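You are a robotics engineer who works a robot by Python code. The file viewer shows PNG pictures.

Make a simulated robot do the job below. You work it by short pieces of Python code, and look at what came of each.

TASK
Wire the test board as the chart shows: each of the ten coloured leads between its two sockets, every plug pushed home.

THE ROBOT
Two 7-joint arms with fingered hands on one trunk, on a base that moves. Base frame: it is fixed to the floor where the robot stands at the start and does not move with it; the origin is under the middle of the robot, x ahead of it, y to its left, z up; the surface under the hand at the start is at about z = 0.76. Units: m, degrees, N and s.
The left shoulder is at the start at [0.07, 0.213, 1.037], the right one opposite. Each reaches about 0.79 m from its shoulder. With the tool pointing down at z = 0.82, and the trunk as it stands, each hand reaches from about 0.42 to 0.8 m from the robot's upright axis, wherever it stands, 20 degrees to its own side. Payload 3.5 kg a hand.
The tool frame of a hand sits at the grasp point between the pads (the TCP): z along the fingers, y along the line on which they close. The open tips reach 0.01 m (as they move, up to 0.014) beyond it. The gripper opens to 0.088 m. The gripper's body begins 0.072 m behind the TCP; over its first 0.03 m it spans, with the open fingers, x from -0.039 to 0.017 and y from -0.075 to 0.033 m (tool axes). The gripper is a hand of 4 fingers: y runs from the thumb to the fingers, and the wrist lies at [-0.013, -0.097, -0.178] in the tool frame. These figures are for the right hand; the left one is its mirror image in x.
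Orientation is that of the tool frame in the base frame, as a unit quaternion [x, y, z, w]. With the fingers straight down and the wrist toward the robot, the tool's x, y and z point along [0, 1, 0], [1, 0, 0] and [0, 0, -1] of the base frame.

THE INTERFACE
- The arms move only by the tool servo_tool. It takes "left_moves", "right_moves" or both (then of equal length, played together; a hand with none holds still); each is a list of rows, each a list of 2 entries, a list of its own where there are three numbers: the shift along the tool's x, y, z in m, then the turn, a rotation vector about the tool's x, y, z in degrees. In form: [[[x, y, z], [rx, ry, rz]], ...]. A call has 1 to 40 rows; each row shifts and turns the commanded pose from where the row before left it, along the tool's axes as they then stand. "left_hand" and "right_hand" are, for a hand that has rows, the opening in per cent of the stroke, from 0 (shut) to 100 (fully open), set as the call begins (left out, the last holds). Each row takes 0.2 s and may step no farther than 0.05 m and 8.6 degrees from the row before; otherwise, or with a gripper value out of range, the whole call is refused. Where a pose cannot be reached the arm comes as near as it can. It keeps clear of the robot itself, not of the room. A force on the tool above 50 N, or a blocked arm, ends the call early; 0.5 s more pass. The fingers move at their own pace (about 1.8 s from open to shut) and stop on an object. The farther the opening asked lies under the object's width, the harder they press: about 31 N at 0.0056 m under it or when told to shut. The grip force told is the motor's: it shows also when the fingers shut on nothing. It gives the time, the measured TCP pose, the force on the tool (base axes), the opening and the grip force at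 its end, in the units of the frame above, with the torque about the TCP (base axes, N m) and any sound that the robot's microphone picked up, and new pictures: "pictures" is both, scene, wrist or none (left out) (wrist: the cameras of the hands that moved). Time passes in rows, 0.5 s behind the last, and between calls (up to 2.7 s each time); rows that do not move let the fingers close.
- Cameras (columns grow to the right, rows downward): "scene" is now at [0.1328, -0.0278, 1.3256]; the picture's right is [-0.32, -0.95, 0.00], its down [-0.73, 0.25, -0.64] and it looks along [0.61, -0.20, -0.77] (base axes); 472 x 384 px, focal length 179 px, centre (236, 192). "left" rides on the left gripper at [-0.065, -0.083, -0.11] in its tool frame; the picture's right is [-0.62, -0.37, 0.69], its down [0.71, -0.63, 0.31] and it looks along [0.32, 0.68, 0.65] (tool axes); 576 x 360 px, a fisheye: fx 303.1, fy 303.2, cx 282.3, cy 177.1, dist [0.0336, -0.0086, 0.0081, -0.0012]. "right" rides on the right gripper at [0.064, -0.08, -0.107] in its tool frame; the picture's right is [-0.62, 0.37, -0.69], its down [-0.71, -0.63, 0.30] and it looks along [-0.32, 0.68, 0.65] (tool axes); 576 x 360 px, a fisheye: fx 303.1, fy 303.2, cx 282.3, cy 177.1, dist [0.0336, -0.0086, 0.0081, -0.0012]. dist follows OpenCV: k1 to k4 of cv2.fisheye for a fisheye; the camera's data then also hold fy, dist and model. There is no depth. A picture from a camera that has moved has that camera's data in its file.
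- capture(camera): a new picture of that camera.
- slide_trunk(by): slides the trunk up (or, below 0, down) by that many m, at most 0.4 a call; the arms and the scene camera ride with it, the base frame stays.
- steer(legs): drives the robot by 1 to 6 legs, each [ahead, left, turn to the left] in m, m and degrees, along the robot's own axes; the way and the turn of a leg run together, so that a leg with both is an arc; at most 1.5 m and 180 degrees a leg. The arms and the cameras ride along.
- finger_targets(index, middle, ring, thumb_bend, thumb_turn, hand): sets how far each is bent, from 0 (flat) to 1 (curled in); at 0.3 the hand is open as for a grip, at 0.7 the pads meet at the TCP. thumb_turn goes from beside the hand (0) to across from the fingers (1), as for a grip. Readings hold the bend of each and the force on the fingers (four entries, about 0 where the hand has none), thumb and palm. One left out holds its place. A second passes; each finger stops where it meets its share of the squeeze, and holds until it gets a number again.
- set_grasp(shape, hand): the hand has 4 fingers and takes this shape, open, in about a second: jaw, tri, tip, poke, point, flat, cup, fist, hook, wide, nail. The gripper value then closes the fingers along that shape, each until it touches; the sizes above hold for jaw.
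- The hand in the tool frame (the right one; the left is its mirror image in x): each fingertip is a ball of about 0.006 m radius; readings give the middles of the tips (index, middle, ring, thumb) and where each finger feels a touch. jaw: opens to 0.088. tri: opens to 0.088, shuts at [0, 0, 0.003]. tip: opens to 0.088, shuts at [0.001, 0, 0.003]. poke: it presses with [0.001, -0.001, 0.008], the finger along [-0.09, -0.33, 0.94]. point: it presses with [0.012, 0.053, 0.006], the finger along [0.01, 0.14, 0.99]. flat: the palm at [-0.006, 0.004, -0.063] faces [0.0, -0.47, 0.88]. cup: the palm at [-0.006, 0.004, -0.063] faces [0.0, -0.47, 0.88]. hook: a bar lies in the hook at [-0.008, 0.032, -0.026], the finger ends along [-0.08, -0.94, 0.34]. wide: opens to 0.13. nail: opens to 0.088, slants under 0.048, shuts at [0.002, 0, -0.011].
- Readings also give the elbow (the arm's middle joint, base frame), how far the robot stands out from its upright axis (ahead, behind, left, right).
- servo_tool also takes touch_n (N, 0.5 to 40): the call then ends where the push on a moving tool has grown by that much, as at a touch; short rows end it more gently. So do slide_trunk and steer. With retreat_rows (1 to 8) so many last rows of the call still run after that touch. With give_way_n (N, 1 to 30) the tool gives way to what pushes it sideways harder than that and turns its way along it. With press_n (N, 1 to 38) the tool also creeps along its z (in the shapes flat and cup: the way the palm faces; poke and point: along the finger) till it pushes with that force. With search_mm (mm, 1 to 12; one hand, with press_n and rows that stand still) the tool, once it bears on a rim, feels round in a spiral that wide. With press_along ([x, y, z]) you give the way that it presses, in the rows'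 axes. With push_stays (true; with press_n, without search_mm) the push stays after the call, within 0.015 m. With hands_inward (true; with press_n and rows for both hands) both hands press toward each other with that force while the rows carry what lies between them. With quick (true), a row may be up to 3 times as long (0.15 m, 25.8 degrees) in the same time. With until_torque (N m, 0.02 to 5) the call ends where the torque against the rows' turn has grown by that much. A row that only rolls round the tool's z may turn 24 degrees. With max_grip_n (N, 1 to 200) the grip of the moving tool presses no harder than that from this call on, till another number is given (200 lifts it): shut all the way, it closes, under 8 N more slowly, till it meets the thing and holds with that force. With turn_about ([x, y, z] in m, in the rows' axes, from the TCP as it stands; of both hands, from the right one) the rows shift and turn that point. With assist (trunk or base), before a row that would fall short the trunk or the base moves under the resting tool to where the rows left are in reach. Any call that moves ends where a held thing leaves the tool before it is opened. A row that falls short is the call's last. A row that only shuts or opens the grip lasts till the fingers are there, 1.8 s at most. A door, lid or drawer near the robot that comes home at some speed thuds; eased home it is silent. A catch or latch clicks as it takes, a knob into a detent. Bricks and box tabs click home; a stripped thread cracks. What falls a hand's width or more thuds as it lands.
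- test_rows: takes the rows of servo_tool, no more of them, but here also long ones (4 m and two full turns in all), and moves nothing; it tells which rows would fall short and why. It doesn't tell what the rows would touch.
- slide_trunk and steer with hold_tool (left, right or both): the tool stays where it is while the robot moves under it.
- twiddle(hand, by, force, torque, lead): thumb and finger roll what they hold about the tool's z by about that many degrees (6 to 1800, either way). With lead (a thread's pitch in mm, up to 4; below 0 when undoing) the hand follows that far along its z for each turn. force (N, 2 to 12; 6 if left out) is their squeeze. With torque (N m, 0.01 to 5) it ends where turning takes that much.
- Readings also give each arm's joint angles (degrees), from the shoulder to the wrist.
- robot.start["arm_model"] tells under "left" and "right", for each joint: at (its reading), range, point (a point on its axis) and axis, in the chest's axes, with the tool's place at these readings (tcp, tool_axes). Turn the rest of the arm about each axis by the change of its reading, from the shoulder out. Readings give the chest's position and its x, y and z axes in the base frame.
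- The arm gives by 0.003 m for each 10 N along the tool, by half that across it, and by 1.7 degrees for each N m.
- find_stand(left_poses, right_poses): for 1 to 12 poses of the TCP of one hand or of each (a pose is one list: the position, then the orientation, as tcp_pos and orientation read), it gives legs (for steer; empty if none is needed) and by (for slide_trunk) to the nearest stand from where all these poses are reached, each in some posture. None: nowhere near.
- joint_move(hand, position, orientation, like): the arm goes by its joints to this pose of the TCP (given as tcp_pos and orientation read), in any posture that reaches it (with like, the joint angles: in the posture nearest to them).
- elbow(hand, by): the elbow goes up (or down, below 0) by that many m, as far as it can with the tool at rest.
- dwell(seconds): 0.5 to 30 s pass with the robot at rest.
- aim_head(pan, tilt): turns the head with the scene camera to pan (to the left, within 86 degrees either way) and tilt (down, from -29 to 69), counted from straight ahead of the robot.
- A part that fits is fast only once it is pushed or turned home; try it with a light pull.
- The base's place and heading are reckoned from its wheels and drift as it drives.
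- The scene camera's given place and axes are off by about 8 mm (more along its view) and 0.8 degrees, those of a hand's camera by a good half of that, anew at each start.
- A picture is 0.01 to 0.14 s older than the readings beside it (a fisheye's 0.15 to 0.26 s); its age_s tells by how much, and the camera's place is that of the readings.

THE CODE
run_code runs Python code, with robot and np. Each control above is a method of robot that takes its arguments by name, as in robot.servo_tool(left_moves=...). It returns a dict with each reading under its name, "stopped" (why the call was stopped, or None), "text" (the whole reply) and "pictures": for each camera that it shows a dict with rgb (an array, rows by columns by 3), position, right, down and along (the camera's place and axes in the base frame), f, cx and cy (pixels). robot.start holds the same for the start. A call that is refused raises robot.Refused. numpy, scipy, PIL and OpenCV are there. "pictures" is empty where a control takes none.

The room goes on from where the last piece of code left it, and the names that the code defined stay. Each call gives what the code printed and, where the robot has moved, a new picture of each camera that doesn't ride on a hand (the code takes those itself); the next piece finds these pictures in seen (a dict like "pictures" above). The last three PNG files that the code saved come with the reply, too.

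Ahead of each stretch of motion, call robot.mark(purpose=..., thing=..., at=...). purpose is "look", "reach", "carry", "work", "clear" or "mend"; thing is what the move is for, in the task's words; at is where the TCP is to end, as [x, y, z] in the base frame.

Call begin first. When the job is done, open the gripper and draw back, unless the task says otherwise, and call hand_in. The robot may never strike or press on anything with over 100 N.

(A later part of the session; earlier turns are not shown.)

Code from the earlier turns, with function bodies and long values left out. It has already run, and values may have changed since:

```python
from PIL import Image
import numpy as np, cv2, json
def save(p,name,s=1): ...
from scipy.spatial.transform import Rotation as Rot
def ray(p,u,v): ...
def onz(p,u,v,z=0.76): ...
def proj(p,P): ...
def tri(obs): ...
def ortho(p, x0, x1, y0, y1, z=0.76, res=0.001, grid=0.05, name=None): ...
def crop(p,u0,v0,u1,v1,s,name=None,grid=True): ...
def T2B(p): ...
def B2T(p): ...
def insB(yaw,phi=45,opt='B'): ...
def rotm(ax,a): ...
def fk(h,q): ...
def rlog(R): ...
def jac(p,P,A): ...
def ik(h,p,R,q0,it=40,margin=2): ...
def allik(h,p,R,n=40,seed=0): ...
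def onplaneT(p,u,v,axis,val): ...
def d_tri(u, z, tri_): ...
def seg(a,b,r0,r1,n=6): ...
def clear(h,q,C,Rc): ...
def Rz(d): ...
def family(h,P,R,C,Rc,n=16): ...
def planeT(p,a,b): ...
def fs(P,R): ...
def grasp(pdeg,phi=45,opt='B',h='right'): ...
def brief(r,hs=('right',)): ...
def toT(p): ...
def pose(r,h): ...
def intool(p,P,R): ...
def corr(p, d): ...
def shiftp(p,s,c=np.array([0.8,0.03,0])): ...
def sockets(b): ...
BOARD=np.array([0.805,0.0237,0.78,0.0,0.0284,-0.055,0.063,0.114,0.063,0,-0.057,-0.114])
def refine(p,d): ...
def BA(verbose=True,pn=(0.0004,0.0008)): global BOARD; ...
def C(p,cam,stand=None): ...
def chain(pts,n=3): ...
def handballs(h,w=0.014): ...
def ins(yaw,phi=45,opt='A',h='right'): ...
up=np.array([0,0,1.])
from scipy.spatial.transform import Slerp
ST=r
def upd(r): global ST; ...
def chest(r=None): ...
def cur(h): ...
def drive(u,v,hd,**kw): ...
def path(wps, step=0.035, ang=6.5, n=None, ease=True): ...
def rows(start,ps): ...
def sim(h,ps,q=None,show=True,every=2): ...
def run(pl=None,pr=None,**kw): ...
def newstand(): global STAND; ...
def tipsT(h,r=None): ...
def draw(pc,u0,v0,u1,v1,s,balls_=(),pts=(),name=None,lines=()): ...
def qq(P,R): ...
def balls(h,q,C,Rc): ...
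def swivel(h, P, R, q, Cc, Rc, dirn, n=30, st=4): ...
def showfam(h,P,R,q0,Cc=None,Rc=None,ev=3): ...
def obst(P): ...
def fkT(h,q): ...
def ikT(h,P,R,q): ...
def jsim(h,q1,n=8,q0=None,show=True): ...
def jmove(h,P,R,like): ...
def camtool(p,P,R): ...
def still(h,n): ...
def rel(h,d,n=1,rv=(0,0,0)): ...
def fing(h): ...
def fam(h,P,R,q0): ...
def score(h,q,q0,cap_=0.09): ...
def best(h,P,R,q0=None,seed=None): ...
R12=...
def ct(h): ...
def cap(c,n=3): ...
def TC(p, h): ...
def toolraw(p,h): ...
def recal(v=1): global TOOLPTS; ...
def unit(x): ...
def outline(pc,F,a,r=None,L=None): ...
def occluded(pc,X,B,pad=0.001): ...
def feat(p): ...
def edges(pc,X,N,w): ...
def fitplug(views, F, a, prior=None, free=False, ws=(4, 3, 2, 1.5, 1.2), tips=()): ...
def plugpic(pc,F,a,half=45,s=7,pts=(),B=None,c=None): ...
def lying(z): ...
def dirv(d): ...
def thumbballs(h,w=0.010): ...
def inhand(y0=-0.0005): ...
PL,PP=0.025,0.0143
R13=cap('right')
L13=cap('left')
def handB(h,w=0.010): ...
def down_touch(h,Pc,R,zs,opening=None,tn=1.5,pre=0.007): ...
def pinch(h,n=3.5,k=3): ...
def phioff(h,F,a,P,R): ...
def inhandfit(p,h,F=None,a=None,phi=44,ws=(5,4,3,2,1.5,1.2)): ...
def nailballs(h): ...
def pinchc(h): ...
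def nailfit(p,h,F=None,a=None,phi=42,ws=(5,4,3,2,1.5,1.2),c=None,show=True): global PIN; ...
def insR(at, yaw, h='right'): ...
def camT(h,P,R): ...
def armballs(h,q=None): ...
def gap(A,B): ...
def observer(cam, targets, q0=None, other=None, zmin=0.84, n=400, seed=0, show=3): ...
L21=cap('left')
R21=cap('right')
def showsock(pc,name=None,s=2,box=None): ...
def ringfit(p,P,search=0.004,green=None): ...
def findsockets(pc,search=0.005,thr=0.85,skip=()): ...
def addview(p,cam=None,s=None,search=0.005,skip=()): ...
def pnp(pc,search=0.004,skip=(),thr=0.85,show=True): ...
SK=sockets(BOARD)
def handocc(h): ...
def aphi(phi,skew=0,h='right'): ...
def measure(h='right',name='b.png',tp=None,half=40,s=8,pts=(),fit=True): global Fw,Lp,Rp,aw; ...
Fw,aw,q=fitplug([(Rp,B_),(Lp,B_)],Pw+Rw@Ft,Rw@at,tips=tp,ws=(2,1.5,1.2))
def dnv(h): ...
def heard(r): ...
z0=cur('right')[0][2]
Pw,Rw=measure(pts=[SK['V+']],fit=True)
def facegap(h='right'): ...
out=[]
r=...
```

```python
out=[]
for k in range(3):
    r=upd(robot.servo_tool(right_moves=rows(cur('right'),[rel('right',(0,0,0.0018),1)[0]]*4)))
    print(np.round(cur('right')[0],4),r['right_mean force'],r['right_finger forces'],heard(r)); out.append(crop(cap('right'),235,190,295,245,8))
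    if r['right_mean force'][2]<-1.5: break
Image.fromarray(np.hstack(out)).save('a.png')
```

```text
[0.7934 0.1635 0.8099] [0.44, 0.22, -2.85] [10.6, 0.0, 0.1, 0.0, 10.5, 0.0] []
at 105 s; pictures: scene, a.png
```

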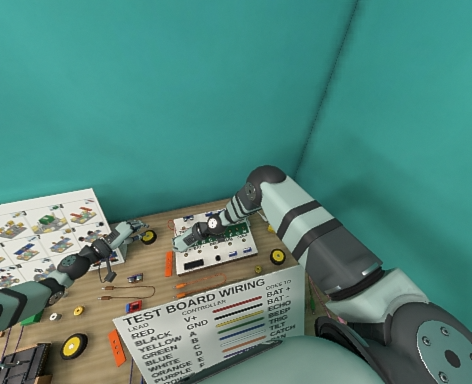

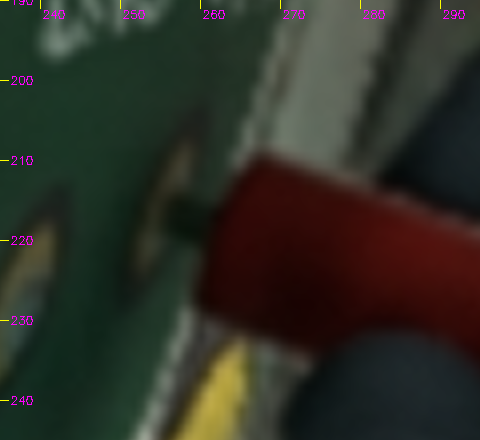

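```python
r=run(pr=rel('right',(0,0,-0.002),1)*3,max_grip_n=18); fing('right')
r=run(pr=still('right',10),press_n=18,press_along=dnv('right')); fing('right'); print(heard(r),r['right_mean force'],r['right_torque'])
Ft=Rw.T@(Fw-Pw); at=Rw.T@aw
Pw,Rw=measure(pts=[SK['V+']],fit=True); print('face above board',Fw[2]-BOARD[2])
```

```text
t 106.0 stopped None base [0.2982, -0.0469, -12.1] chest [0.3009, -0.0472, 1.1771]
right T [0.7933 0.1655 0.8092] F [-0.4, -1.3, 1.6] w 0.0029 gf 17.8 q [94.6, -8.2, 9.2, 78.2, -48.0, 5.4, -130.3] elbT [ 0.672 -0.106  1.172]
  err right [-0.   2.   1.3] [-0.  -0.2 -0. ]
right ff [17.2, 0.1, 0.0, 0.1, 17.9, 0.1] tips [0.003, 0.0038, -0.0102] [0.0005, -0.0139, -0.0111] ['right_touch: [[0.0026, 0.0012, -0.0094], -, -, [0.001, -0.0103, -0.0105]]']
t 108.3 stopped None base [0.2983, -0.0469, -12.1] chest [0.2982, -0.0482, 1.177]
right T [0.793  0.1656 0.8027] F [0.6, -2.7, 17.2] w 0.0041 gf 18.4 q [92.9, -8.4, 9.0, 75.9, -48.0, 5.0, -130.1] elbT [ 0.67  -0.104  1.162]
  err right [-0.3  0.1 -6.5] [ 0.  -0.1 -0. ]
right ff [21.2, 0.0, 0.1, 0.0, 23.6, 0.0] tips [0.0034, 0.0034, -0.0111] [-0.0008, -0.0132, -0.0115] ['right_touch: [[0.0025, 0.001, -0.0095], -, -, [0.0001, -0.0092, -0.0116]]']
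['heard: snap'] [-0.83, -1.79, 13.31] [-0.01, 0.13, 0.04]
pnp 3 rms 0.09 [-0.5  0.2 -0.5] [0.   0.04 0.  ]
pnp 5 rms 0.05 [ 0.4  0.  -0.8] [ 0.02  0.05 -0.03]
[(21, 21), (10, 9)]
tip [0.7895 0.1575 0.7822] axis [ 0.03   0.007 -1.   ] phi 41.1 skew -2.0 tool F [ 0.0095 -0.0034 -0.0028] pose diff [ 0.5 -0.5 -0.6]
face above board 0.0007338452472045454
at 108 s; pictures: scene, b.png
```

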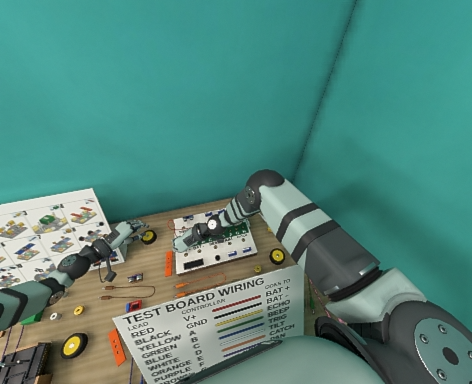

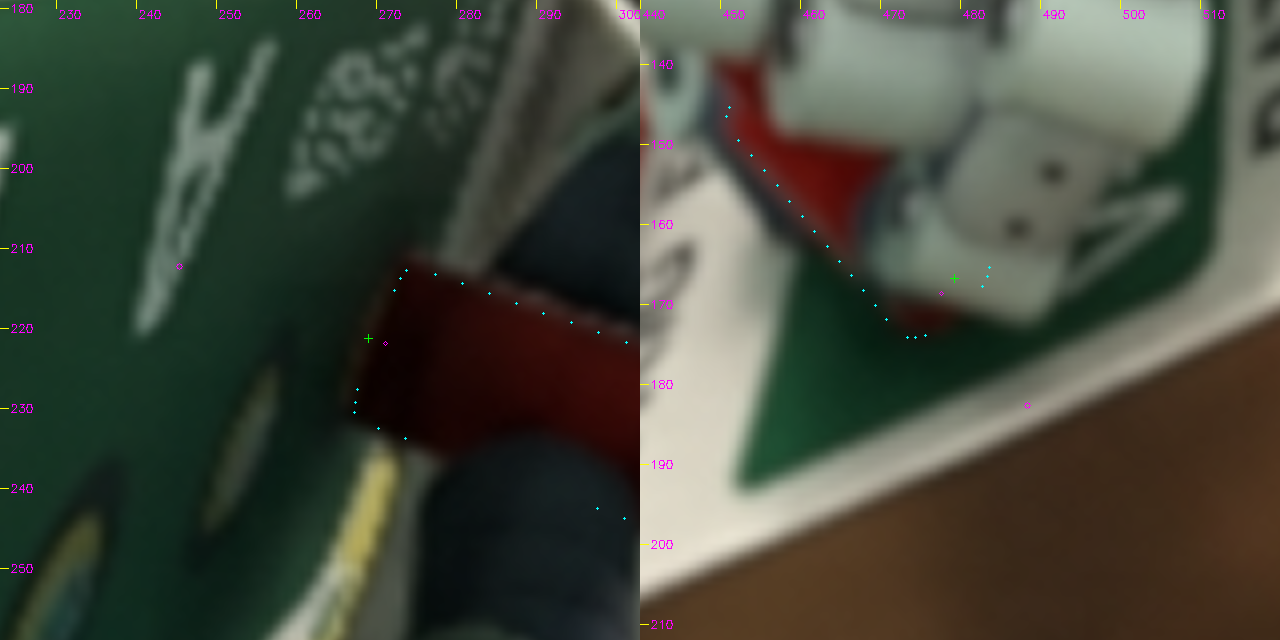

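```python
robot.mark(purpose='clear',thing='red plug in V+',at=list(T2B(cur('right')[0]+np.array([-0.02,-0.04,0.07]))))
r=run(pr=rel('right',(0,0,0.010),2)); print(r['right_contact_force'])
P_,R_=cur('right'); hh=dirv(40)
ps=[(P_,R_),(P_+0.001*up,R_)]+path([(P_+0.001*up,R_),(P_-0.02*hh+0.014*up,R_),(P_-0.045*hh+np.array([0,-0.03,0.08]),R_)],step=0.015)
r=run(pr=ps,right_hand=25)
R22=cap('right');L22=cap('left');S22=cap('scene',4); save(R22,'a.png',2); save(L22,'b.png',2); crop(S22,150,160,290,290,7,'c.png')
```

```text
t 109.1 stopped None base [0.2982, -0.0468, -12.1] chest [0.2999, -0.047, 1.1772]
right T [0.7939 0.1654 0.8047] F [-0.6, 0.8, 1.0] w 0.0031 gf 18.3 q [94.0, -8.4, 8.9, 77.2, -47.8, 5.1, -129.9] elbT [ 0.672 -0.102  1.168]
  err right [ 0.9 -0.2 -8. ] [-0.4  0.4  0.1]
[-0.6, 0.8, 1.0]
t 112.6 stopped None base [0.2982, -0.0469, -12.1] chest [0.3001, -0.0473, 1.1773]
right T [0.7593 0.1068 0.883 ] F [-0.1, 0.7, -0.5] w 0.0231 gf 0.1 q [112.0, -3.5, 4.2, 103.6, -55.2, 7.9, -138.1] elbT [ 0.665 -0.134  1.264]
  err right [-0.1  0.3 -1.7] [-0.  -0.2 -0. ]
at 113 s; pictures: scene, a.png, b.png, c.png
```

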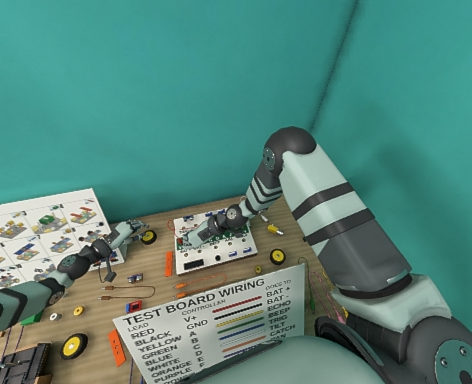

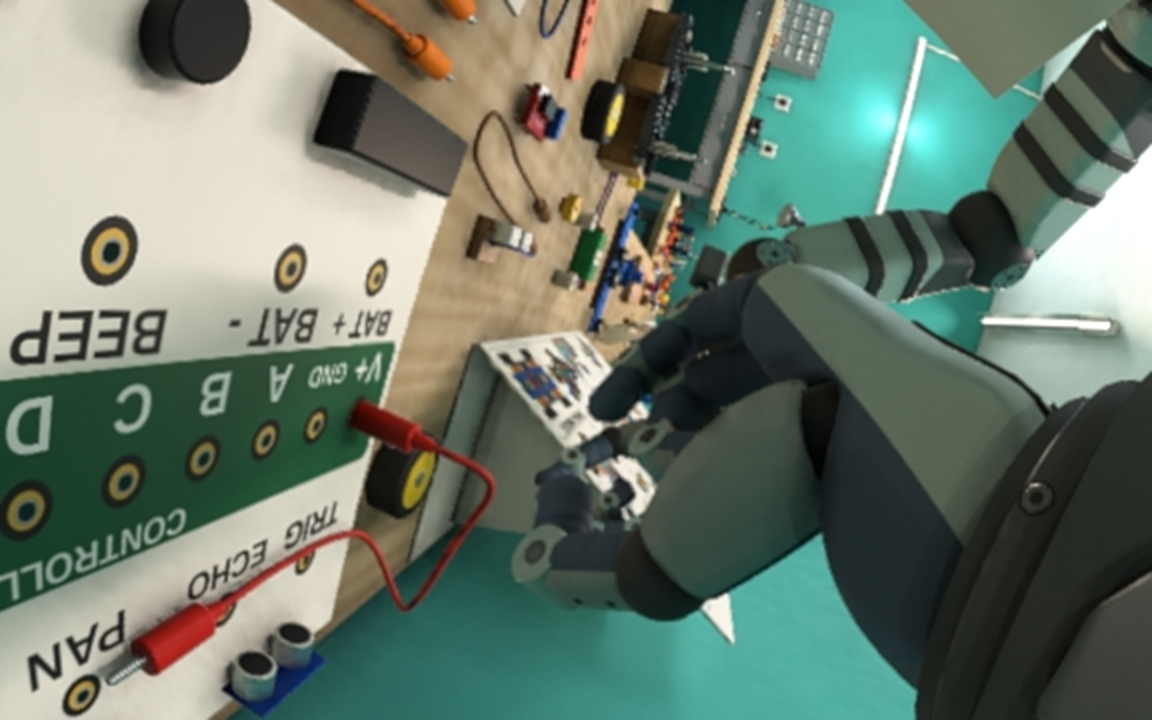

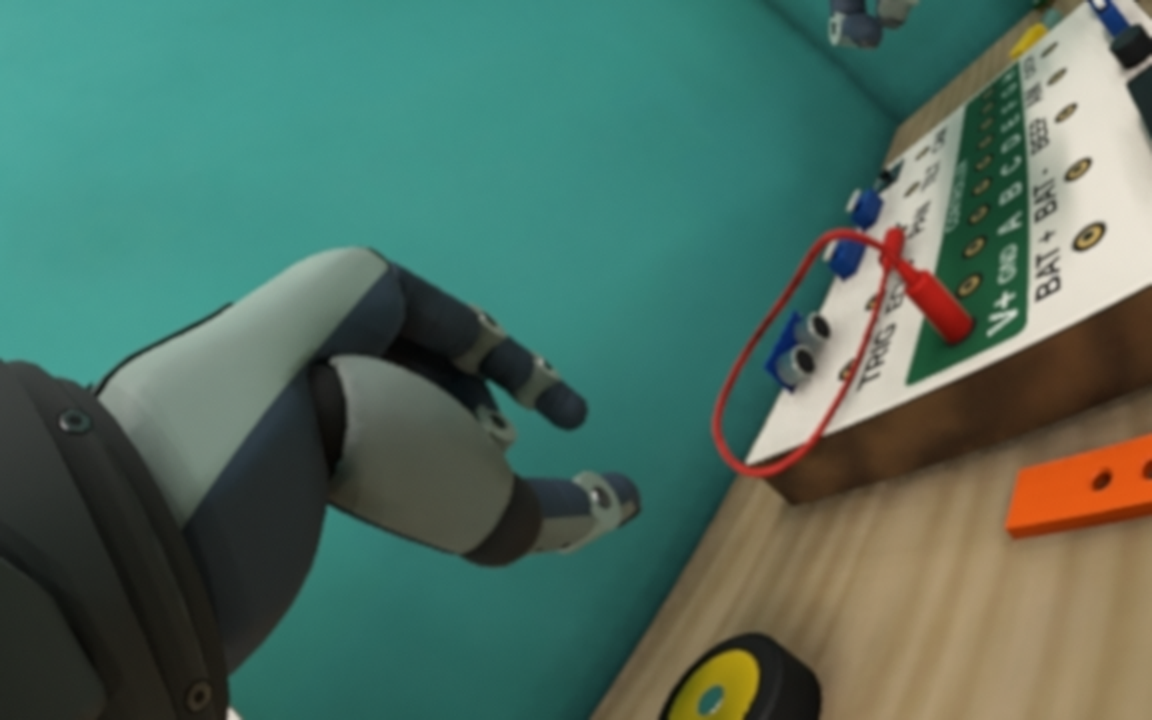

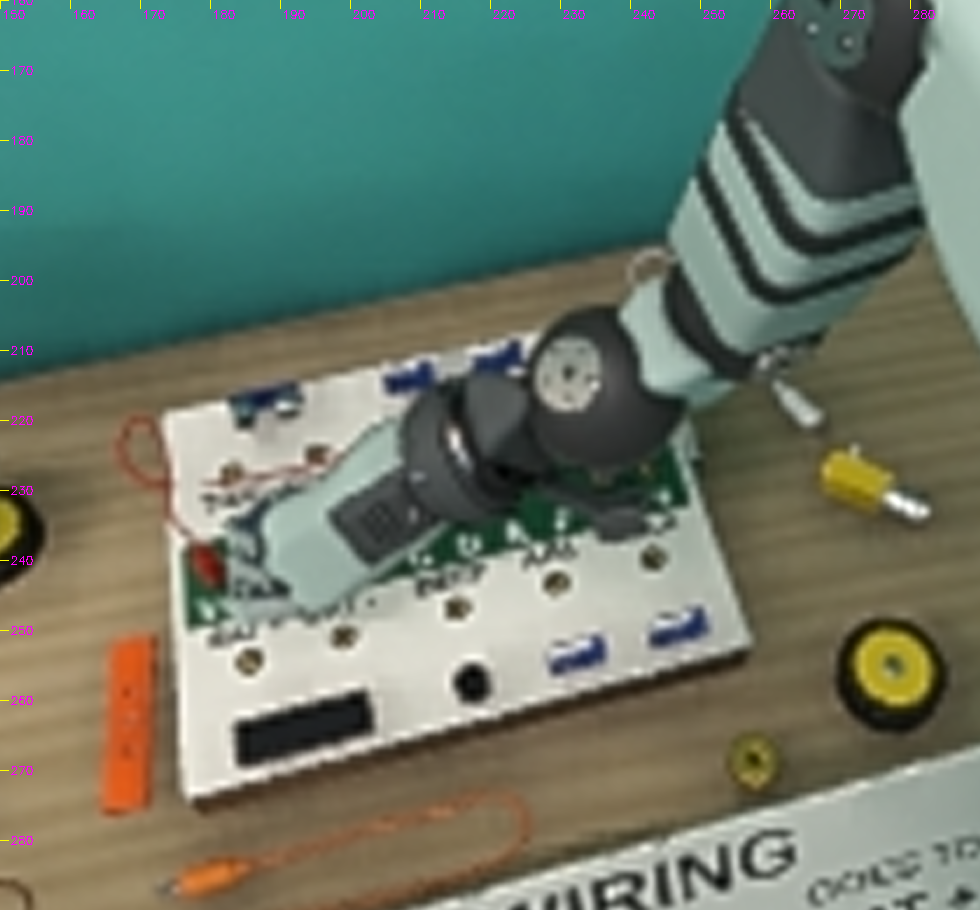

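```python
ZB=BOARD[2]; ZT=0.7595
def handballs(h,w=0.0105,yc=-0.002):
    g=w/2
    b=np.vstack([chain([(-0.013,-0.064,-0.134,0.038),(-0.01,-0.04,-0.10,0.031),(-0.01,-0.015,-0.082,0.025),(-0.01,0.008,-0.068,0.02)]),
      chain([(0.008,0.018,-0.062,0.011),(-0.027,0.018,-0.064,0.011)]),
      np.array([[0.068,-0.087,-0.114,0.017],[0.047,-0.085,-0.124,0.011],[0.028,-0.08,-0.13,0.011]]),
      chain([(0.002,yc-g-0.006,-0.0112,0.006),(0.002,yc-g-0.022,-0.013,0.009),(0.002,yc-g-0.022,-0.04,0.009),(0.002,-0.028,-0.065,0.014)]),
      chain([(0.002,yc+g+0.0055,-0.0105,0.0055),(0.003,yc+g+0.015,-0.022,0.0075),(0.005,yc+g+0.023,-0.038,0.0085),(0.008,0.018,-0.06,0.01)]),
      chain([(-0.0075,-0.002,-0.039,0.006),(-0.008,0.008,-0.027,0.0075),(-0.009,0.023,-0.034,0.0085)]),
      chain([(-0.021,-0.006,-0.046,0.006),(-0.022,0.003,-0.031,0.0075),(-0.024,0.019,-0.035,0.0085)])])
    if h=='left': b[:,0]*=-1
    return b
HB={h:handballs(h) for h in ['left','right']}
BOX={'board':(0.675,0.905,-0.12,0.179,ZB),'sonar':(0.873,0.90,0.093,0.142,ZB+0.026),'sPAN':(0.88,0.897,0.011,0.047,ZB+0.021),'sTILT':(0.88,0.897,-0.045,-0.009,ZB+0.021),'mCAM':(0.873,0.90,-0.102,-0.065,ZB+0.008),
 'bat':(0.68,0.704,0.078,0.15,ZB+0.016),'buz':(0.681,0.703,0.018,0.04,ZB+0.013),'sAIM':(0.684,0.70,-0.045,-0.009,ZB+0.021),'sCATCH':(0.684,0.70,-0.101,-0.065,ZB+0.021),
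 'table':(0.35,1.0,-0.41,2,ZT),'motorR':(0.725,0.785,-0.26,-0.2,ZT+0.024),'wheelR':(0.61,0.68,-0.232,-0.162,ZT+0.027),'gearR':(0.605,0.635,-0.118,-0.088,ZT+0.012),'pcb1':(0.73,0.76,-0.38,-0.35,ZT+0.012),'pcb2':(0.68,0.70,-0.375,-0.325,ZT+0.008),
 'wheelB':(0.82,0.89,0.252,0.322,ZT+0.027),'strip':(0.68,0.775,0.198,0.222,ZT+0.006),'sonar2':(0.69,0.715,0.30,0.355,ZT+0.04),'redmod':(0.595,0.625,0.298,0.348,ZT+0.03)}
PLUGGED={'V+':'red'}
def low(B,skip=()):
    out={}; P=B[:,:3]
    for k,(u0,u1,v0,v1,z) in BOX.items():
        if k in skip: continue
        d=np.stack([np.maximum(u0-P[:,0],P[:,0]-u1),np.maximum(v0-P[:,1],P[:,1]-v1),P[:,2]-z],1)
        s=np.linalg.norm(np.maximum(d,0),axis=1)+np.minimum(d.max(1),0)-B[:,3]; out[k]=(float(s.min()),int(s.argmin()))
    for k in PLUGGED:
        if k in skip: continue
        rr=np.linalg.norm(P[:,:2]-SK[k][:2],axis=1); s=[]
        for r_,z in ((0.0055,ZB+0.026),(0.003,ZB+0.036)):
            d=np.stack([rr-r_,P[:,2]-z],1); s.append(np.linalg.norm(np.maximum(d,0),axis=1)+np.minimum(d.max(1),0)-B[:,3])
        s=np.minimum(*s); out[k]=(float(s.min()),int(s.argmin()))
    return out
def hb(h,P,R,w=None):
    b=HB[h] if w is None else handballs(h,w); return np.c_[b[:,:3]@R.T+P,b[:,3]]
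def lowrep(h,P,R,w=None,lim=0.015,skip=()): return {k:(round(v[0],3),v[1]) for k,v in low(hb(h,P,R,w),skip).items() if v[0]<lim}
L21c=pnp(C(L21,'left')); Pq,Rq=R21['tool']
Image.fromarray(np.hstack([draw(L21c,350,0,470,110,6,hb('right',Pq,Rq)),draw(C(R21,'right'),240,110,480,330,3,hb('right',Pq,Rq)[12:])])).save('a.png')
R22c=pnp(C(R22,'right'),skip=('V+',));L22c=pnp(C(L22,'left'),skip=('V+',)); zb=ZB+0.0055
t=onz(R22c,54.5,340,zb); f=onz(R22c,70,329,zb)
F,a,q=fitplug([(R22c,None)],f,t-f,lying(zb),tips=[(R22c,54.3,340.5)]); yaw=np.degrees(np.arctan2(a[1],a[0])); print(F,yaw,q)
Image.fromarray(np.hstack([plugpic(R22c,F,a,45,6),plugpic(L22c,F,a,45,6)])).save('b.png')
```

```text
pnp 15 rms 0.15 [-0.8  0.1 -1. ] [-0.01 -0.07 -0.01]
pnp 5 rms 0.06 [-0.5  0.6 -1. ] [-0.06 -0.02 -0.01]
pnp 12 rms 0.10 [-1.  -1.4 -2.1] [ 0.05 -0.06  0.14]
[0.8441842  0.04841972 0.80132   ] -86.8508611239691 [(36, 36)]
at 113 s; pictures: a.png, b.png
```

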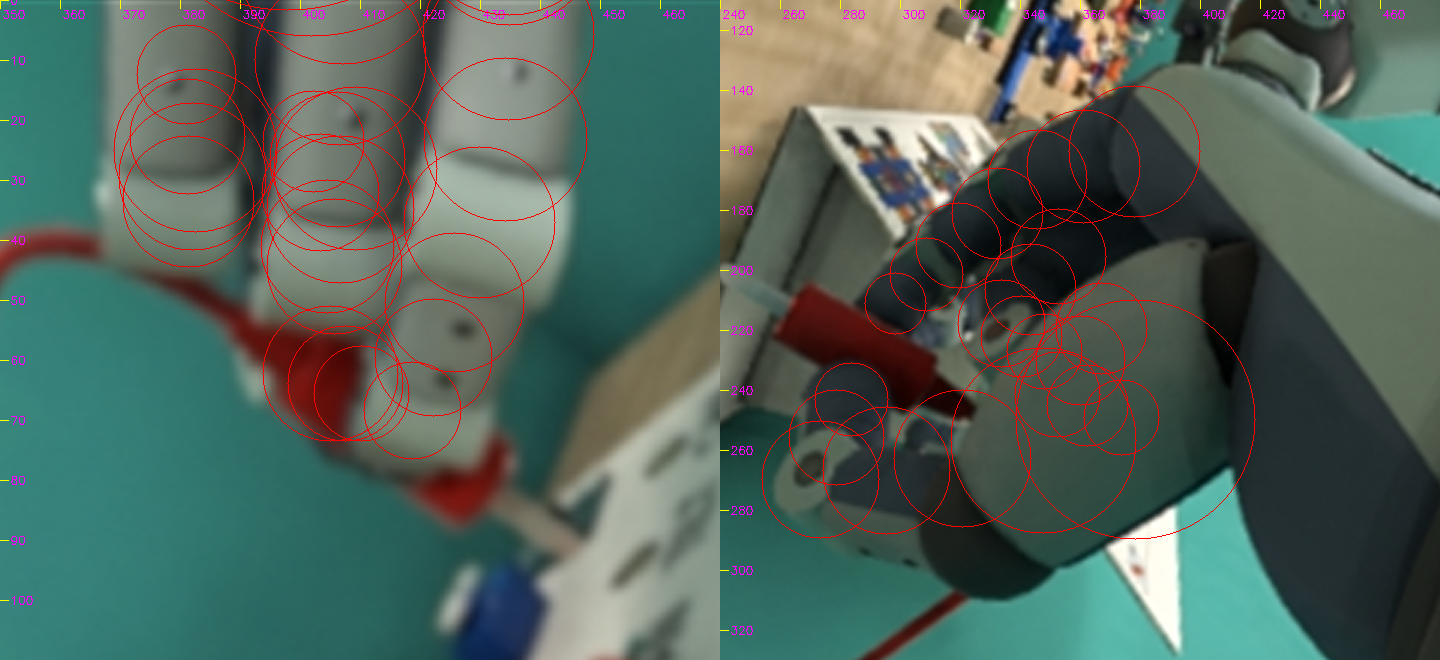

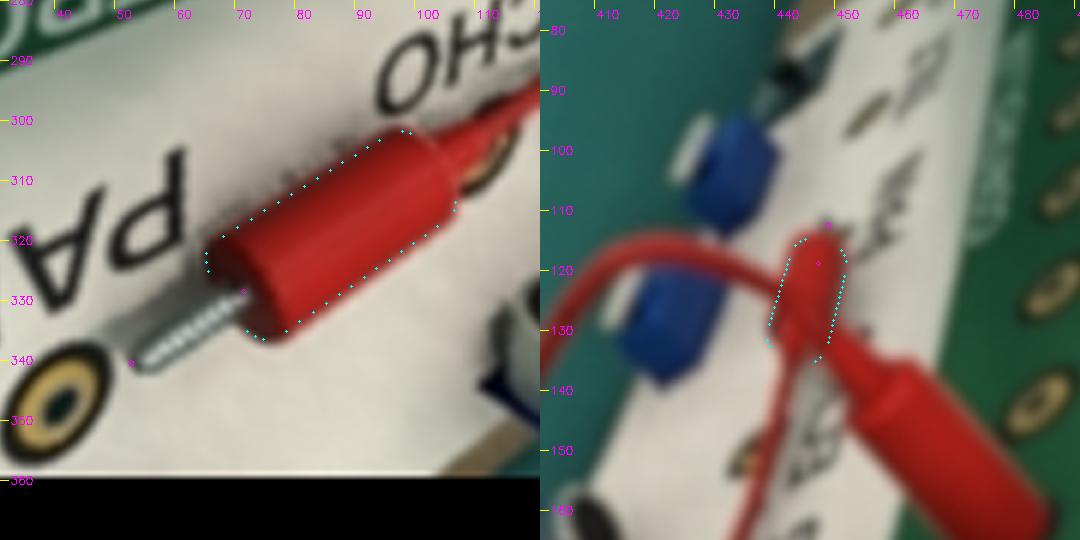

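```python
def PN(h): return np.array([0.0022*(1 if h=='right' else -1),-0.002,-0.0108])
def gpose(h,F,a,zs,phi=42,back=0.0155,opt='A',dyaw=0):
    yaw=np.degrees(np.arctan2(a[1],a[0]))+dyaw; R=grasp(yaw,phi,opt,h); c=F-back*a; c=np.array([c[0],c[1],zs+0.0062]); return c-R@PN(h),R
def check(pl=None,pr=None,w=0.022,skip=('board','table'),quiet=False):
    Qs={}
    for h,ps in (('left',pl),('right',pr)):
        if ps is None: continue
        q=np.array(ST[h+'_joint angles'],float); Cc,Rc=chest(); W={}; Q=[]; bad=0
        for P,R in ps:
            q,e=ik(h,Rc.T@(P-Cc),Rc.T@R,q,margin=1); Q.append(q); bad=max(bad,e)
            c=clear(h,q,Cc,Rc); c.update({k:v[0] for k,v in low(hb(h,P,R,w),skip).items()})
            for k in c: W[k]=min(W.get(k,9),c[k])
        Qs[h]=Q; print(h,len(ps),'rows; near:',{k:round(v,3) for k,v in W.items() if v<(0.05 if k in('chart','sheet','rwall','bwall') else 0.015)},'end q',np.round(q),'IKERR %.3f'%bad if bad>1e-3 else '')
    n=max(len(q) for q in Qs.values()); g=lambda h,i:armballs(h,Qs[h][i] if h in Qs else None)
    print('arm gap %.3f'%min(gap(g('left',i),g('right',i)) for i in range(0,n,2 if n>6 else 1))); return Qs
def both(wl,wr,**kw):
    n=max(len(path(wl,**kw)),len(path(wr,**kw))); return path(wl,n=n),path(wr,n=n)
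Tg,Rg=gpose('left',F,a,ZB); print(lowrep('left',Tg,Rg,0.022))
P_,R_=cur('right'); Rr=insR(aphi(45),25)
pl,pr=both([cur('left'),(np.array([0.82,0.20,0.93]),Slerp([0,1],Rot.from_matrix([cur('left')[1],Rg]))(0.6).as_matrix()),(Tg+np.array([0,0.005,0.07]),Rg),(Tg+0.025*up,Rg)],[cur('right'),(np.array([0.755,-0.04,0.895]),R_),(np.array([0.76,-0.08,0.90]),Rr)],step=0.03,ang=7.5)
Qs=check(pl,pr)
print(lowrep('left',SK['BAT+']+0.0145*up-insR(aphi(45,0,'left'),-45)@PN('left'),insR(aphi(45,0,'left'),-45)))
```

```text
{'board': (-0.002, 41), 'sonar': (-0.001, 38), 'V+': (0.007, 2)}
left 14 rows; near: {'sonar': 0.004} end q [ 89.  21.  44.  89.  -7.  22. -18.] 
right 14 rows; near: {} end q [ 120.   15.  -17.  116.  -63.   -0. -146.] 
arm gap 0.121
{'board': (0.007, 17), 'bat': (0.003, 28)}
at 113 s; pictures: none, as the robot has not moved
```

```python
for phi in (30,34,38):
    for dy in (0,-6):
        Tg,Rg=gpose('left',F,a,ZB,phi,dyaw=dy); b=hb('left',Tg,Rg,0.022); print(phi,dy,{k:(round(v[0],3),v[1]) for k,v in low(b,('board',)).items() if v[0]<0.015},'ring',round(float((b[30:,2]-b[30:,3]).min()-ZB),3))
def ipose(h,k,yaw,phi=47,back=0.0145):
    R=insR(aphi(phi,0,h),yaw); return SK[k]+back*up-R@PN(h),R
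def scan(h,k,phi=47,yaws=None,q0=None):
    s=1 if h=='right' else -1
    for yaw in (yaws if yaws is not None else s*np.arange(-10,101,15)):
        P,R=ipose(h,k,yaw,phi); L_=low(hb(h,P,R,0.02),('board','table',k)); m=min(L_,key=lambda x:L_[x][0])
        seed=np.array([100,-5*s*s,0,85,-50,-10*s*-1,-130]) if q0 is None else q0
        F_=fam(h,P,R,seed)
        if F_:
            q=max(F_,key=lambda q:score(h,q,seed)); c=clear(h,q,*chest()); t='%s %.3f'%(min(c,key=c.get),min(c.values()))+' '+str(np.round(q))
        else: t='unreachable'
        print(k,yaw,'low %s %.3f (%d)'%(m,*L_[m]),t)
scan('left','BAT+')
```

```text
30 0 {'sonar': (0.0, 38)} ring 0.004
30 -6 {'sonar': (-0.002, 44)} ring 0.004
34 0 {'sonar': (-0.0, 38)} ring 0.002
34 -6 {'sonar': (-0.002, 44)} ring 0.002
38 0 {'sonar': (-0.001, 38), 'V+': (0.013, 2)} ring -0.0
38 -6 {'sonar': (-0.003, 11), 'V+': (0.013, 1)} ring -0.0
BAT+ 10 low bat 0.015 (29) chart 0.020 [ 101.    2.    1.  115.  -51.   46. -129.]
BAT+ -5 low bat 0.010 (29) chart 0.041 [ 102.    7.   -0.  111.  -53.   27. -139.]
BAT+ -20 low bat 0.005 (28) chart 0.069 [ 102.    7.   -4.  104.  -57.   10. -143.]
BAT+ -35 low bat 0.004 (28) chart 0.104 [ 100.    6.   -6.   95.  -60.   -5. -144.]
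BAT+ -50 low bat 0.001 (26) chart 0.099 [  98.    5.   -7.   84.  -63.  -21. -145.]
BAT+ -65 low bat 0.000 (26) chart 0.091 [  95.    8.    1.   73.  -59.  -40. -148.]
BAT+ -80 low bat 0.000 (26) chart 0.077 [  90.    9.    9.   61.  -55.  -60. -153.]
BAT+ -95 low bat 0.002 (26) chart 0.055 [  83.    8.   18.   47.  -55.  -80. -155.]
at 113 s; pictures: none, as the robot has not moved
```

```python
print('can1',tri([(R22c,126.3,334),(L22c,410,163.5)])); print('can2',tri([(R22c,146,318.3),(L22c,401,181)]))
R12p=pnp(C(R12,'right'),skip=('H',)); R13p=pnp(C(R13,'right'),skip=('H',)); L13p=pnp(C(L13,'left'),skip=('H',))
def boxlines(b,z0=None):
    u0,u1,v0,v1,z=b; z0=ZB if z0 is None else z0; c=[(u0,v0),(u1,v0),(u1,v1),(u0,v1),(u0,v0)]
    return [[(*p,z) for p in c]]+[[(*p,z),(*p,z0)] for p in c[:4]]
LN=sum([boxlines(BOX[k]) for k in ['sonar','sPAN','sTILT','mCAM','bat','buz','sAIM','sCATCH']],[])
Image.fromarray(np.hstack([draw(R13p,0,50,360,360,2.5,lines=LN),draw(L13p,330,140,576,360,3.523,lines=LN)[:775]])).save('a.png')
```

```text
can1 (array([0.880177  , 0.10283337, 0.80353423]), [array([-0.4, -0.4]), array([-0.4, -0.2])])
can2 (array([0.88042131, 0.12968946, 0.80359756]), [array([0.1, 0.1]), array([0.1, 0. ])])
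pnp 11 rms 0.04 [-0.  -0.5  0.6] [0.05 0.04 0.07]
pnp 11 rms 0.05 [-0.3 -0.2  0. ] [0.06 0.   0.13]
pnp 19 rms 0.06 [-0.  -0.5  0.4] [-0.01 -0.03 -0.03]
at 113 s; pictures: a.png
```

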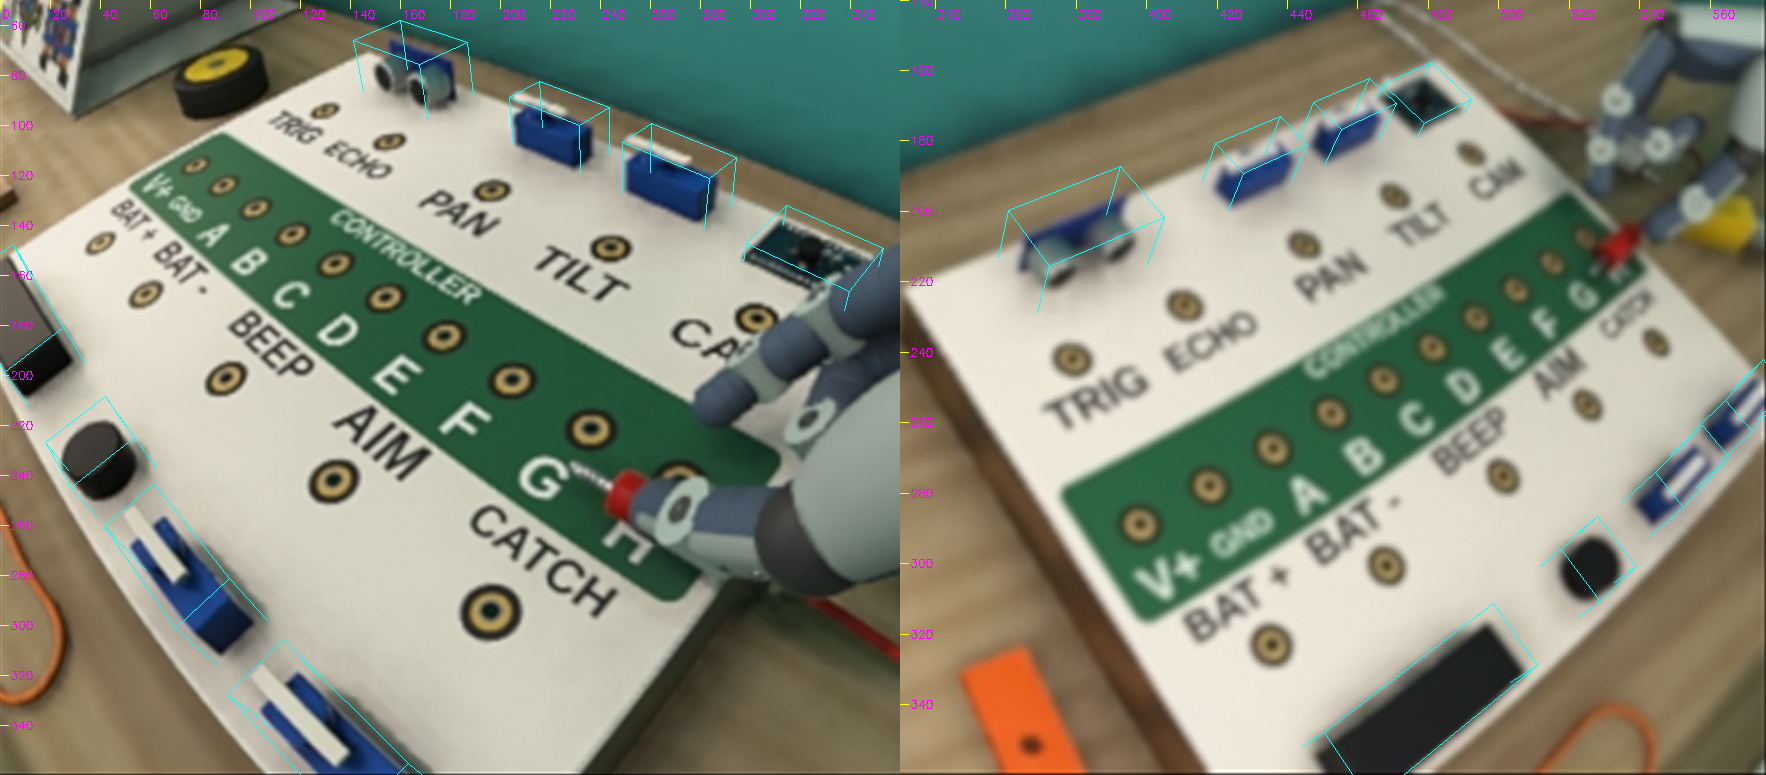

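```python
BOX.update({'sonar':(0.879,0.896,0.094,0.139,ZB+0.018),'sPAN':(0.882,0.895,0.013,0.05,ZB+0.018),'sTILT':(0.882,0.895,-0.043,-0.006,ZB+0.018),'bat':(0.681,0.703,0.08,0.15,ZB+0.012),'buz':(0.681,0.703,0.018,0.04,ZB+0.010),'sAIM':(0.686,0.699,-0.043,-0.006,ZB+0.018),'sCATCH':(0.686,0.699,-0.099,-0.062,ZB+0.018)})
Tg,Rg=gpose('left',F,a,ZB,36); print(lowrep('left',Tg,Rg,0.022))
P_,R_=cur('right')
pl,pr=both([cur('left'),(np.array([0.82,0.20,0.93]),Slerp([0,1],Rot.from_matrix([cur('left')[1],Rg]))(0.6).as_matrix()),(Tg+np.array([0,0.005,0.07]),Rg),(Tg+0.014*up,Rg)],[cur('right'),(np.array([0.755,-0.04,0.895]),R_),(np.array([0.76,-0.08,0.90]),Rr)],step=0.03,ang=7.5)
Qs=check(pl,pr)
robot.mark(purpose='reach',thing='red lead, second plug',at=list(T2B(Tg)))
upd(robot.set_grasp(shape='nail',hand='left'))
r=run(pl=pl,pr=pr,left_hand=25); print(r['left_fingertips'])
L23=cap('left');R23=cap('right'); L23c=pnp(C(L23,'left'),skip=('V+',)); R23c=pnp(C(R23,'right'),skip=('V+',))
Image.fromarray(np.hstack([plugpic(L23c,F,a,55,6),plugpic(R23c,F,a,55,6)])).save('a.png'); save(R23,'b.png',1.5)
```

```text
{'board': (-0.001, 17), 'sonar': (0.005, 38)}
left 14 rows; near: {'sonar': 0.009} end q [ 90.  17.  43.  89.  -1.  24. -16.] 
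right 14 rows; near: {} end q [ 120.   15.  -17.  116.  -63.   -0. -146.] 
arm gap 0.107
t 117.5 stopped None base [0.2982, -0.0469, -12.1] chest [0.3006, -0.0498, 1.1776]
left T [0.8444 0.0588 0.8041] F [0.2, -0.1, -0.4] w 0.0224 gf 0.1 q [90.4, 17.6, 42.2, 89.7, -2.2, 24.4, -16.6] elbT [0.636 0.342 1.157]
right T [ 0.7592 -0.0794  0.8995] F [0.5, -0.6, -0.1] w 0.0231 gf 0.0 q [120.0, 14.6, -16.6, 117.6, -63.0, 0.4, -146.9] elbT [ 0.646 -0.237  1.296]
  err left [-1.2 -0.7 -1.8] [ 0.2  0.1 -0.3]
  err right [-0.8  0.6 -0.5] [0.1 0.1 0.1]
[[-0.0023, 0.0167, -0.0111], [0.0068, -0.0034, -0.0391], [0.0207, -0.0055, -0.0471], [-0.002, -0.0184, -0.0105]]
pnp 9 rms 0.05 [ 1.3  0.1 -1.1] [ 0.01 -0.16  0.05]
pnp 12 rms 0.09 [-1.2  0.2 -0.5] [-0.08  0.08 -0.02]
at 117 s; pictures: scene, a.png, b.png
```

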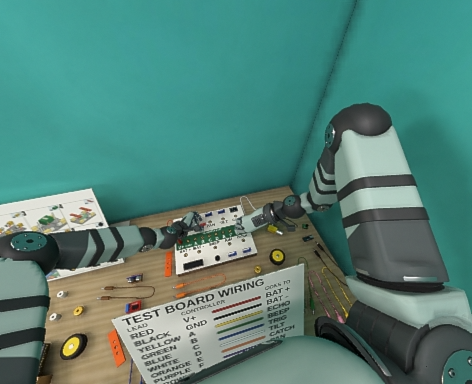

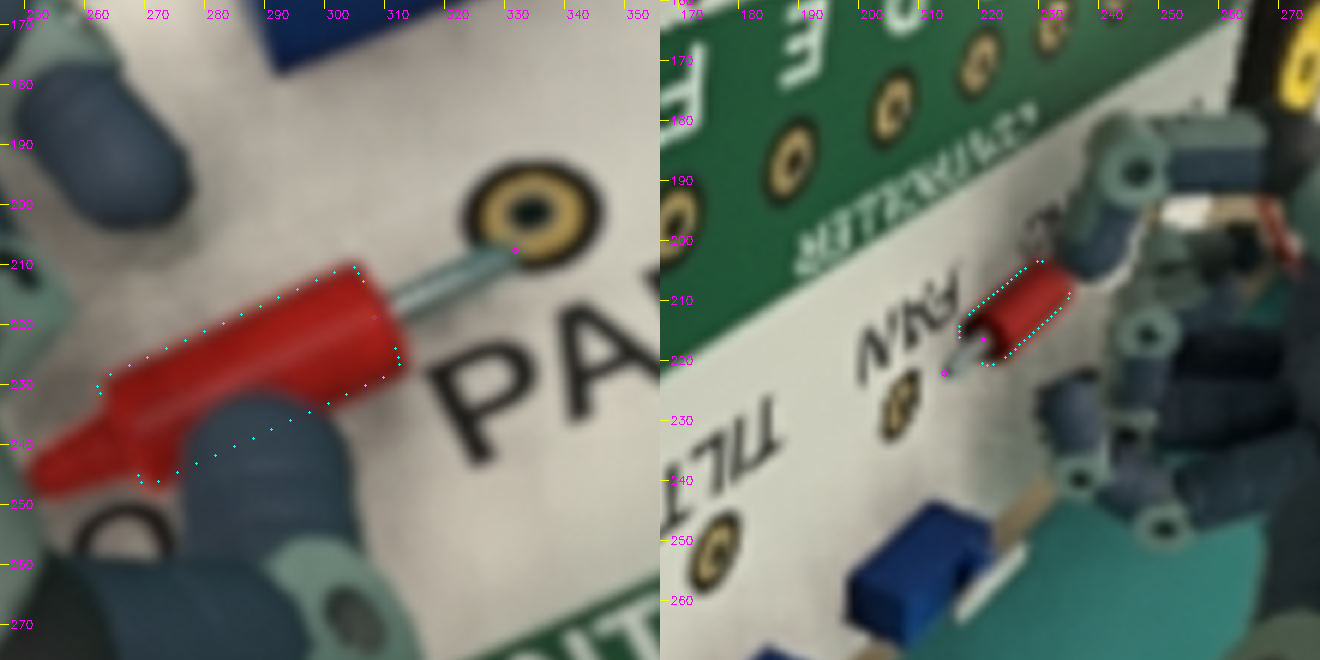

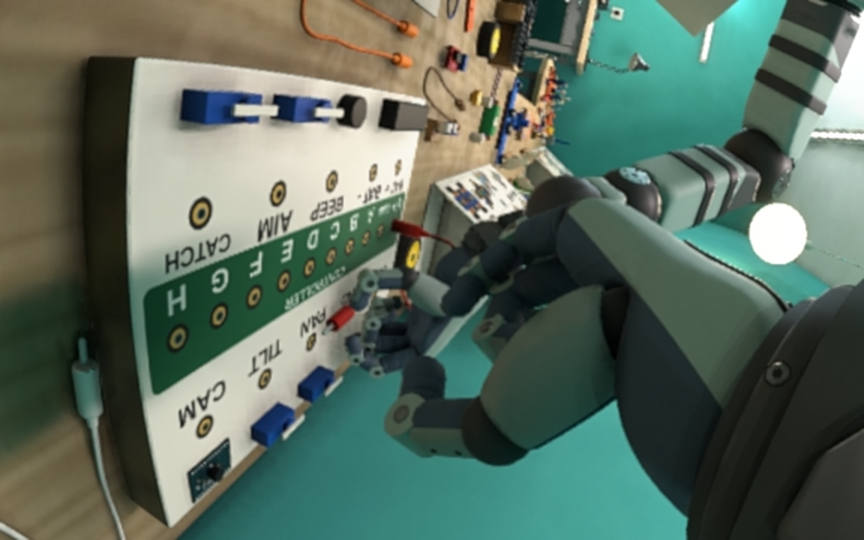

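```python
def R1_(h,ps,**kw): return run(**{'p'+h[0]:ps},**kw)
def take(h,Tg,Rg,grip=9):
    P,R=cur(h); dz=P[2]-Tg[2]
    ps=path([(P,R),(Tg+0.004*up,Rg)],step=0.006,ease=False) if dz>0.006 else []
    ps+=[(Tg+(0.004-0.002*k)*up,Rg) for k in range(1,7)]
    r=R1_(h,ps,touch_n=2.5); print('touch z of pinch',round(float((cur(h)[0]+cur(h)[1]@PN(h))[2]),4)); fing(h)
    r=R1_(h,still(h,3),**{h+'_hand':0},max_grip_n=grip,press_n=2,press_along=dnv(h)); fing(h)
TOUCH={'left':[],'right':[]}
import re
def touchmid(h):
    l=[l for l in ST['text'].split('\n') if l.startswith(h+'_touch')]
    if not l: return None
    t=eval(l[0].split(':',1)[1].replace(' -,',' None,').replace('[-,','[None,').replace(' -]',' None]'))
    if t[0] is None or t[3] is None: return None
    return (np.array(t[0])+np.array(t[3]))/2
HELD={}
def held(h,phi=None,p=None,name='h.png',extra=None):
    # in-hand fit from the hand's own camera
    p=p or cap(h); c=touchmid(h); c=pinchc(h) if c is None else (2*c+pinchc(h))/3
    if phi is None: F,a=HELD[h][:2]
    else: a=aphi(phi,0,h); F=c+0.015*a
    F,a,im,m=nailfit(p,h,F,a,c=c); HELD[h]=(F,a,c)
    if name: Image.fromarray(im if extra is None else np.hstack([im,extra])).save(name)
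    return im
take('left',Tg,Rg)
robot.mark(purpose='carry',thing='red lead, second plug',at=list(T2B(SK['BAT+']+0.03*up)))
i0=held('left',36)
r=run(pl=rel('left',(-0.003,0.003,0.03),3)); fing('left')
held('left',extra=i0);
```

```text
t 119.2 stopped stopped in row 6 (left hand): the force on the tool changed by as much as was asked; the commanded pose now lies on the row's line, as far along as the tool got base [0.2982, -0.0469, -12.1] chest [0.3006, -0.0498, 1.1776]
left T [0.846  0.0599 0.7948] F [-0.1, -1.1, -0.3] w 0.0226 gf 0.0 q [88.7, 17.0, 41.9, 87.8, -3.3, 24.2, -16.6] elbT [0.631 0.34  1.148]
  err left [ 0.4  0.4 10.9] [-0.2  0.1  0.1]
touch z of pinch 0.8048
left ff [0.0, 0.1, 0.3, 0.1, 0.0, 0.0] tips [-0.0023, 0.0167, -0.0111] [-0.002, -0.0184, -0.0105] []
t 122.2 stopped None base [0.2982, -0.0469, -12.1] chest [0.3003, -0.0499, 1.1776]
left T [0.8466 0.0602 0.7929] F [0.0, 0.1, 1.3] w 0.0066 gf 8.4 q [88.5, 17.0, 41.8, 87.5, -3.6, 24.1, -16.7] elbT [0.635 0.341 1.147]
  err left [ 0.6  0.4 -1.9] [0.  0.  0.1]
left ff [7.8, 0.0, 0.5, 0.1, 8.7, 0.0] tips [-0.003, 0.0075, -0.011] [-0.0019, -0.0115, -0.012] ['left_touch: [[-0.0026, 0.0032, -0.0107], -, [0.0279, 0.014, -0.025], [-0.0019, -0.0087, -0.0102]]']
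phi 36.1 skew 0.0 off 0.2 along 15.9 [(19, 19)]
t 123.3 stopped None base [0.2982, -0.0469, -12.1] chest [0.3005, -0.0499, 1.1776]
left T [0.8422 0.0622 0.8215] F [0.3, -0.4, 0.4] w 0.0067 gf 8.7 q [93.3, 19.1, 42.4, 93.2, -0.8, 25.0, -15.0] elbT [0.634 0.35  1.17 ]
  err left [-1.4 -1.  -1.4] [0. 0. 0.]
left ff [7.7, 0.0, 0.1, 0.1, 7.8, 0.0] tips [-0.003, 0.0075, -0.011] [-0.0019, -0.0115, -0.012] ['left_touch: [[-0.0033, 0.0039, -0.011], -, -, [-0.002, -0.0084, -0.0124]]']
phi 31.0 skew -0.5 off -1.3 along 16.2 [(20, 20)]
at 123 s; pictures: scene, h.png
```

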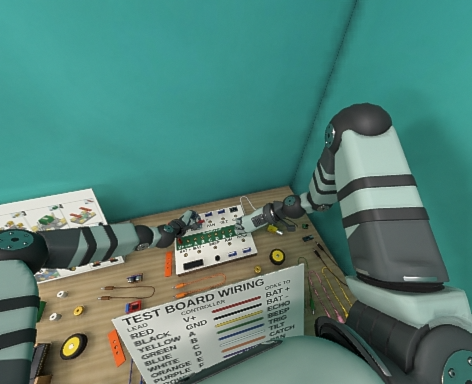

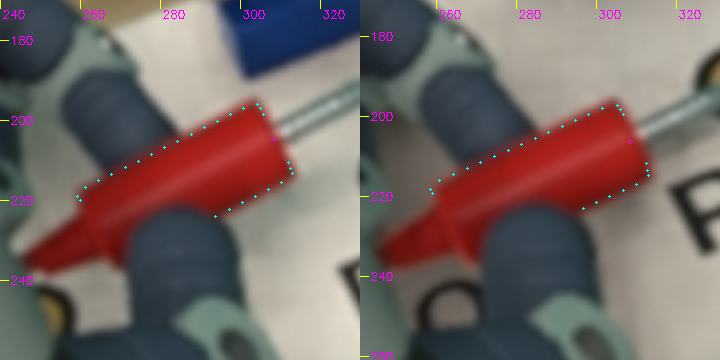

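```python
def handballs(h,w=0.0105,yc=-0.002):
    g=w/2
    b=np.vstack([chain([(-0.013,-0.064,-0.134,0.038),(-0.01,-0.04,-0.10,0.031),(-0.01,-0.015,-0.082,0.025),(-0.01,0.008,-0.068,0.02)]),
      chain([(0.008,0.018,-0.062,0.011),(-0.027,0.018,-0.064,0.011)]),
      np.array([[0.068,-0.087,-0.114,0.017],[0.047,-0.085,-0.124,0.011],[0.028,-0.08,-0.13,0.011]]),
      chain([(0.002,yc-g-0.006,-0.0112,0.006),(0.002,yc-g-0.022,-0.013,0.009),(0.002,yc-g-0.022,-0.04,0.009),(0.002,-0.028,-0.065,0.014)]),
      chain([(0.002,yc+g+0.0055,-0.0105,0.0055),(0.003,yc+g+0.015,-0.022,0.0075),(0.005,yc+g+0.023,-0.038,0.0085),(0.008,0.018,-0.06,0.01)]),
      chain([(-0.0075,-0.002,-0.039,0.006),(-0.008,0.008,-0.027,0.0075),(-0.009,0.023,-0.034,0.0085)]),
      chain([(-0.021,-0.006,-0.046,0.006),(-0.022,0.003,-0.031,0.0075),(-0.0235,0.017,-0.0325,0.0085)])])
    if h=='left': b[:,0]*=-1
    return b
HB={h:handballs(h) for h in ['left','right']}
def hover(h,k,yaw,phi,dz):
    F,a,c=HELD[h]; R=insR(aphi(phi,np.degrees(np.arcsin(a[1])),h),yaw); return SK[k]+dz*up-R@(F+PP*a),R
def mid(Ra,Rb,t): return Slerp([0,1],Rot.from_matrix([Ra,Rb]))(t).as_matrix()
Ph,Rh=hover('left','BAT+',-30,45,0.008)
P_,R_=cur('left')
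pl=path([cur('left'),(np.array([0.82,0.07,0.875]),mid(R_,Rh,0.2)),(np.array([0.765,0.10,0.895]),mid(R_,Rh,0.75)),(Ph+0.035*up,Rh),(Ph,Rh)],step=0.025,ang=7.5)
Qs=check(pl,w=0.0105,skip=('table',))
```

```text
left 21 rows; near: {} end q [ 104.   17.    6.  103.  -46.   -6. -151.] 
arm gap 0.115
at 123 s; pictures: none, as the robot has not moved
```

```python
import time, inspect
p=cap('scene',1); save(p['rgb'],'s.png') if False else None
print(HELD, PLUGGED)
print(cur('left'),cur('right'))
```

```text
{'left': (array([-0.01582416, -0.00221057, -0.00213212]), array([-0.8571896 , -0.00787508,  0.51494075]), array([-0.00258333, -0.00216667, -0.01163333]))} {'V+': 'red'}
(array([0.84217969, 0.06220268, 0.8215    ]), array([[-0.0481073 ,  0.99833821,  0.03172552],
       [ 0.80614524,  0.05756065, -0.58891139],
       [-0.58975888, -0.00275556, -0.80757468]])) (array([ 0.7590192 , -0.07950131,  0.8996    ]), array([[-0.64129964, -0.42495668,  0.63886351],
       [-0.29906682,  0.90521008,  0.30191679],
       [-0.70660725,  0.00255625, -0.70760134]]))
at 123 s; pictures: none, as the robot has not moved
```

```python
p=cap('scene',3); save(p,'s.png',2); a=cap('left'); b=cap('right'); Image.fromarray(np.hstack([a['rgb'],b['rgb']])).save('w.png')
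print([ (np.round(P,3).tolist()) for P,R in pl])
```

```text
[[0.839, 0.063, 0.831], [0.833, 0.065, 0.85], [0.827, 0.067, 0.865], [0.821, 0.07, 0.874], [0.815, 0.072, 0.878], [0.809, 0.074, 0.882], [0.804, 0.077, 0.885], [0.798, 0.079, 0.887], [0.792, 0.082, 0.889], [0.787, 0.085, 0.891], [0.781, 0.088, 0.893], [0.776, 0.091, 0.894], [0.771, 0.094, 0.895], [0.767, 0.098, 0.895], [0.762, 0.103, 0.894], [0.757, 0.111, 0.89], [0.753, 0.12, 0.883], [0.749, 0.127, 0.874], [0.748, 0.131, 0.863], [0.748, 0.131, 0.84], [0.748, 0.131, 0.827]]
at 123 s; pictures: s.png, w.png
```

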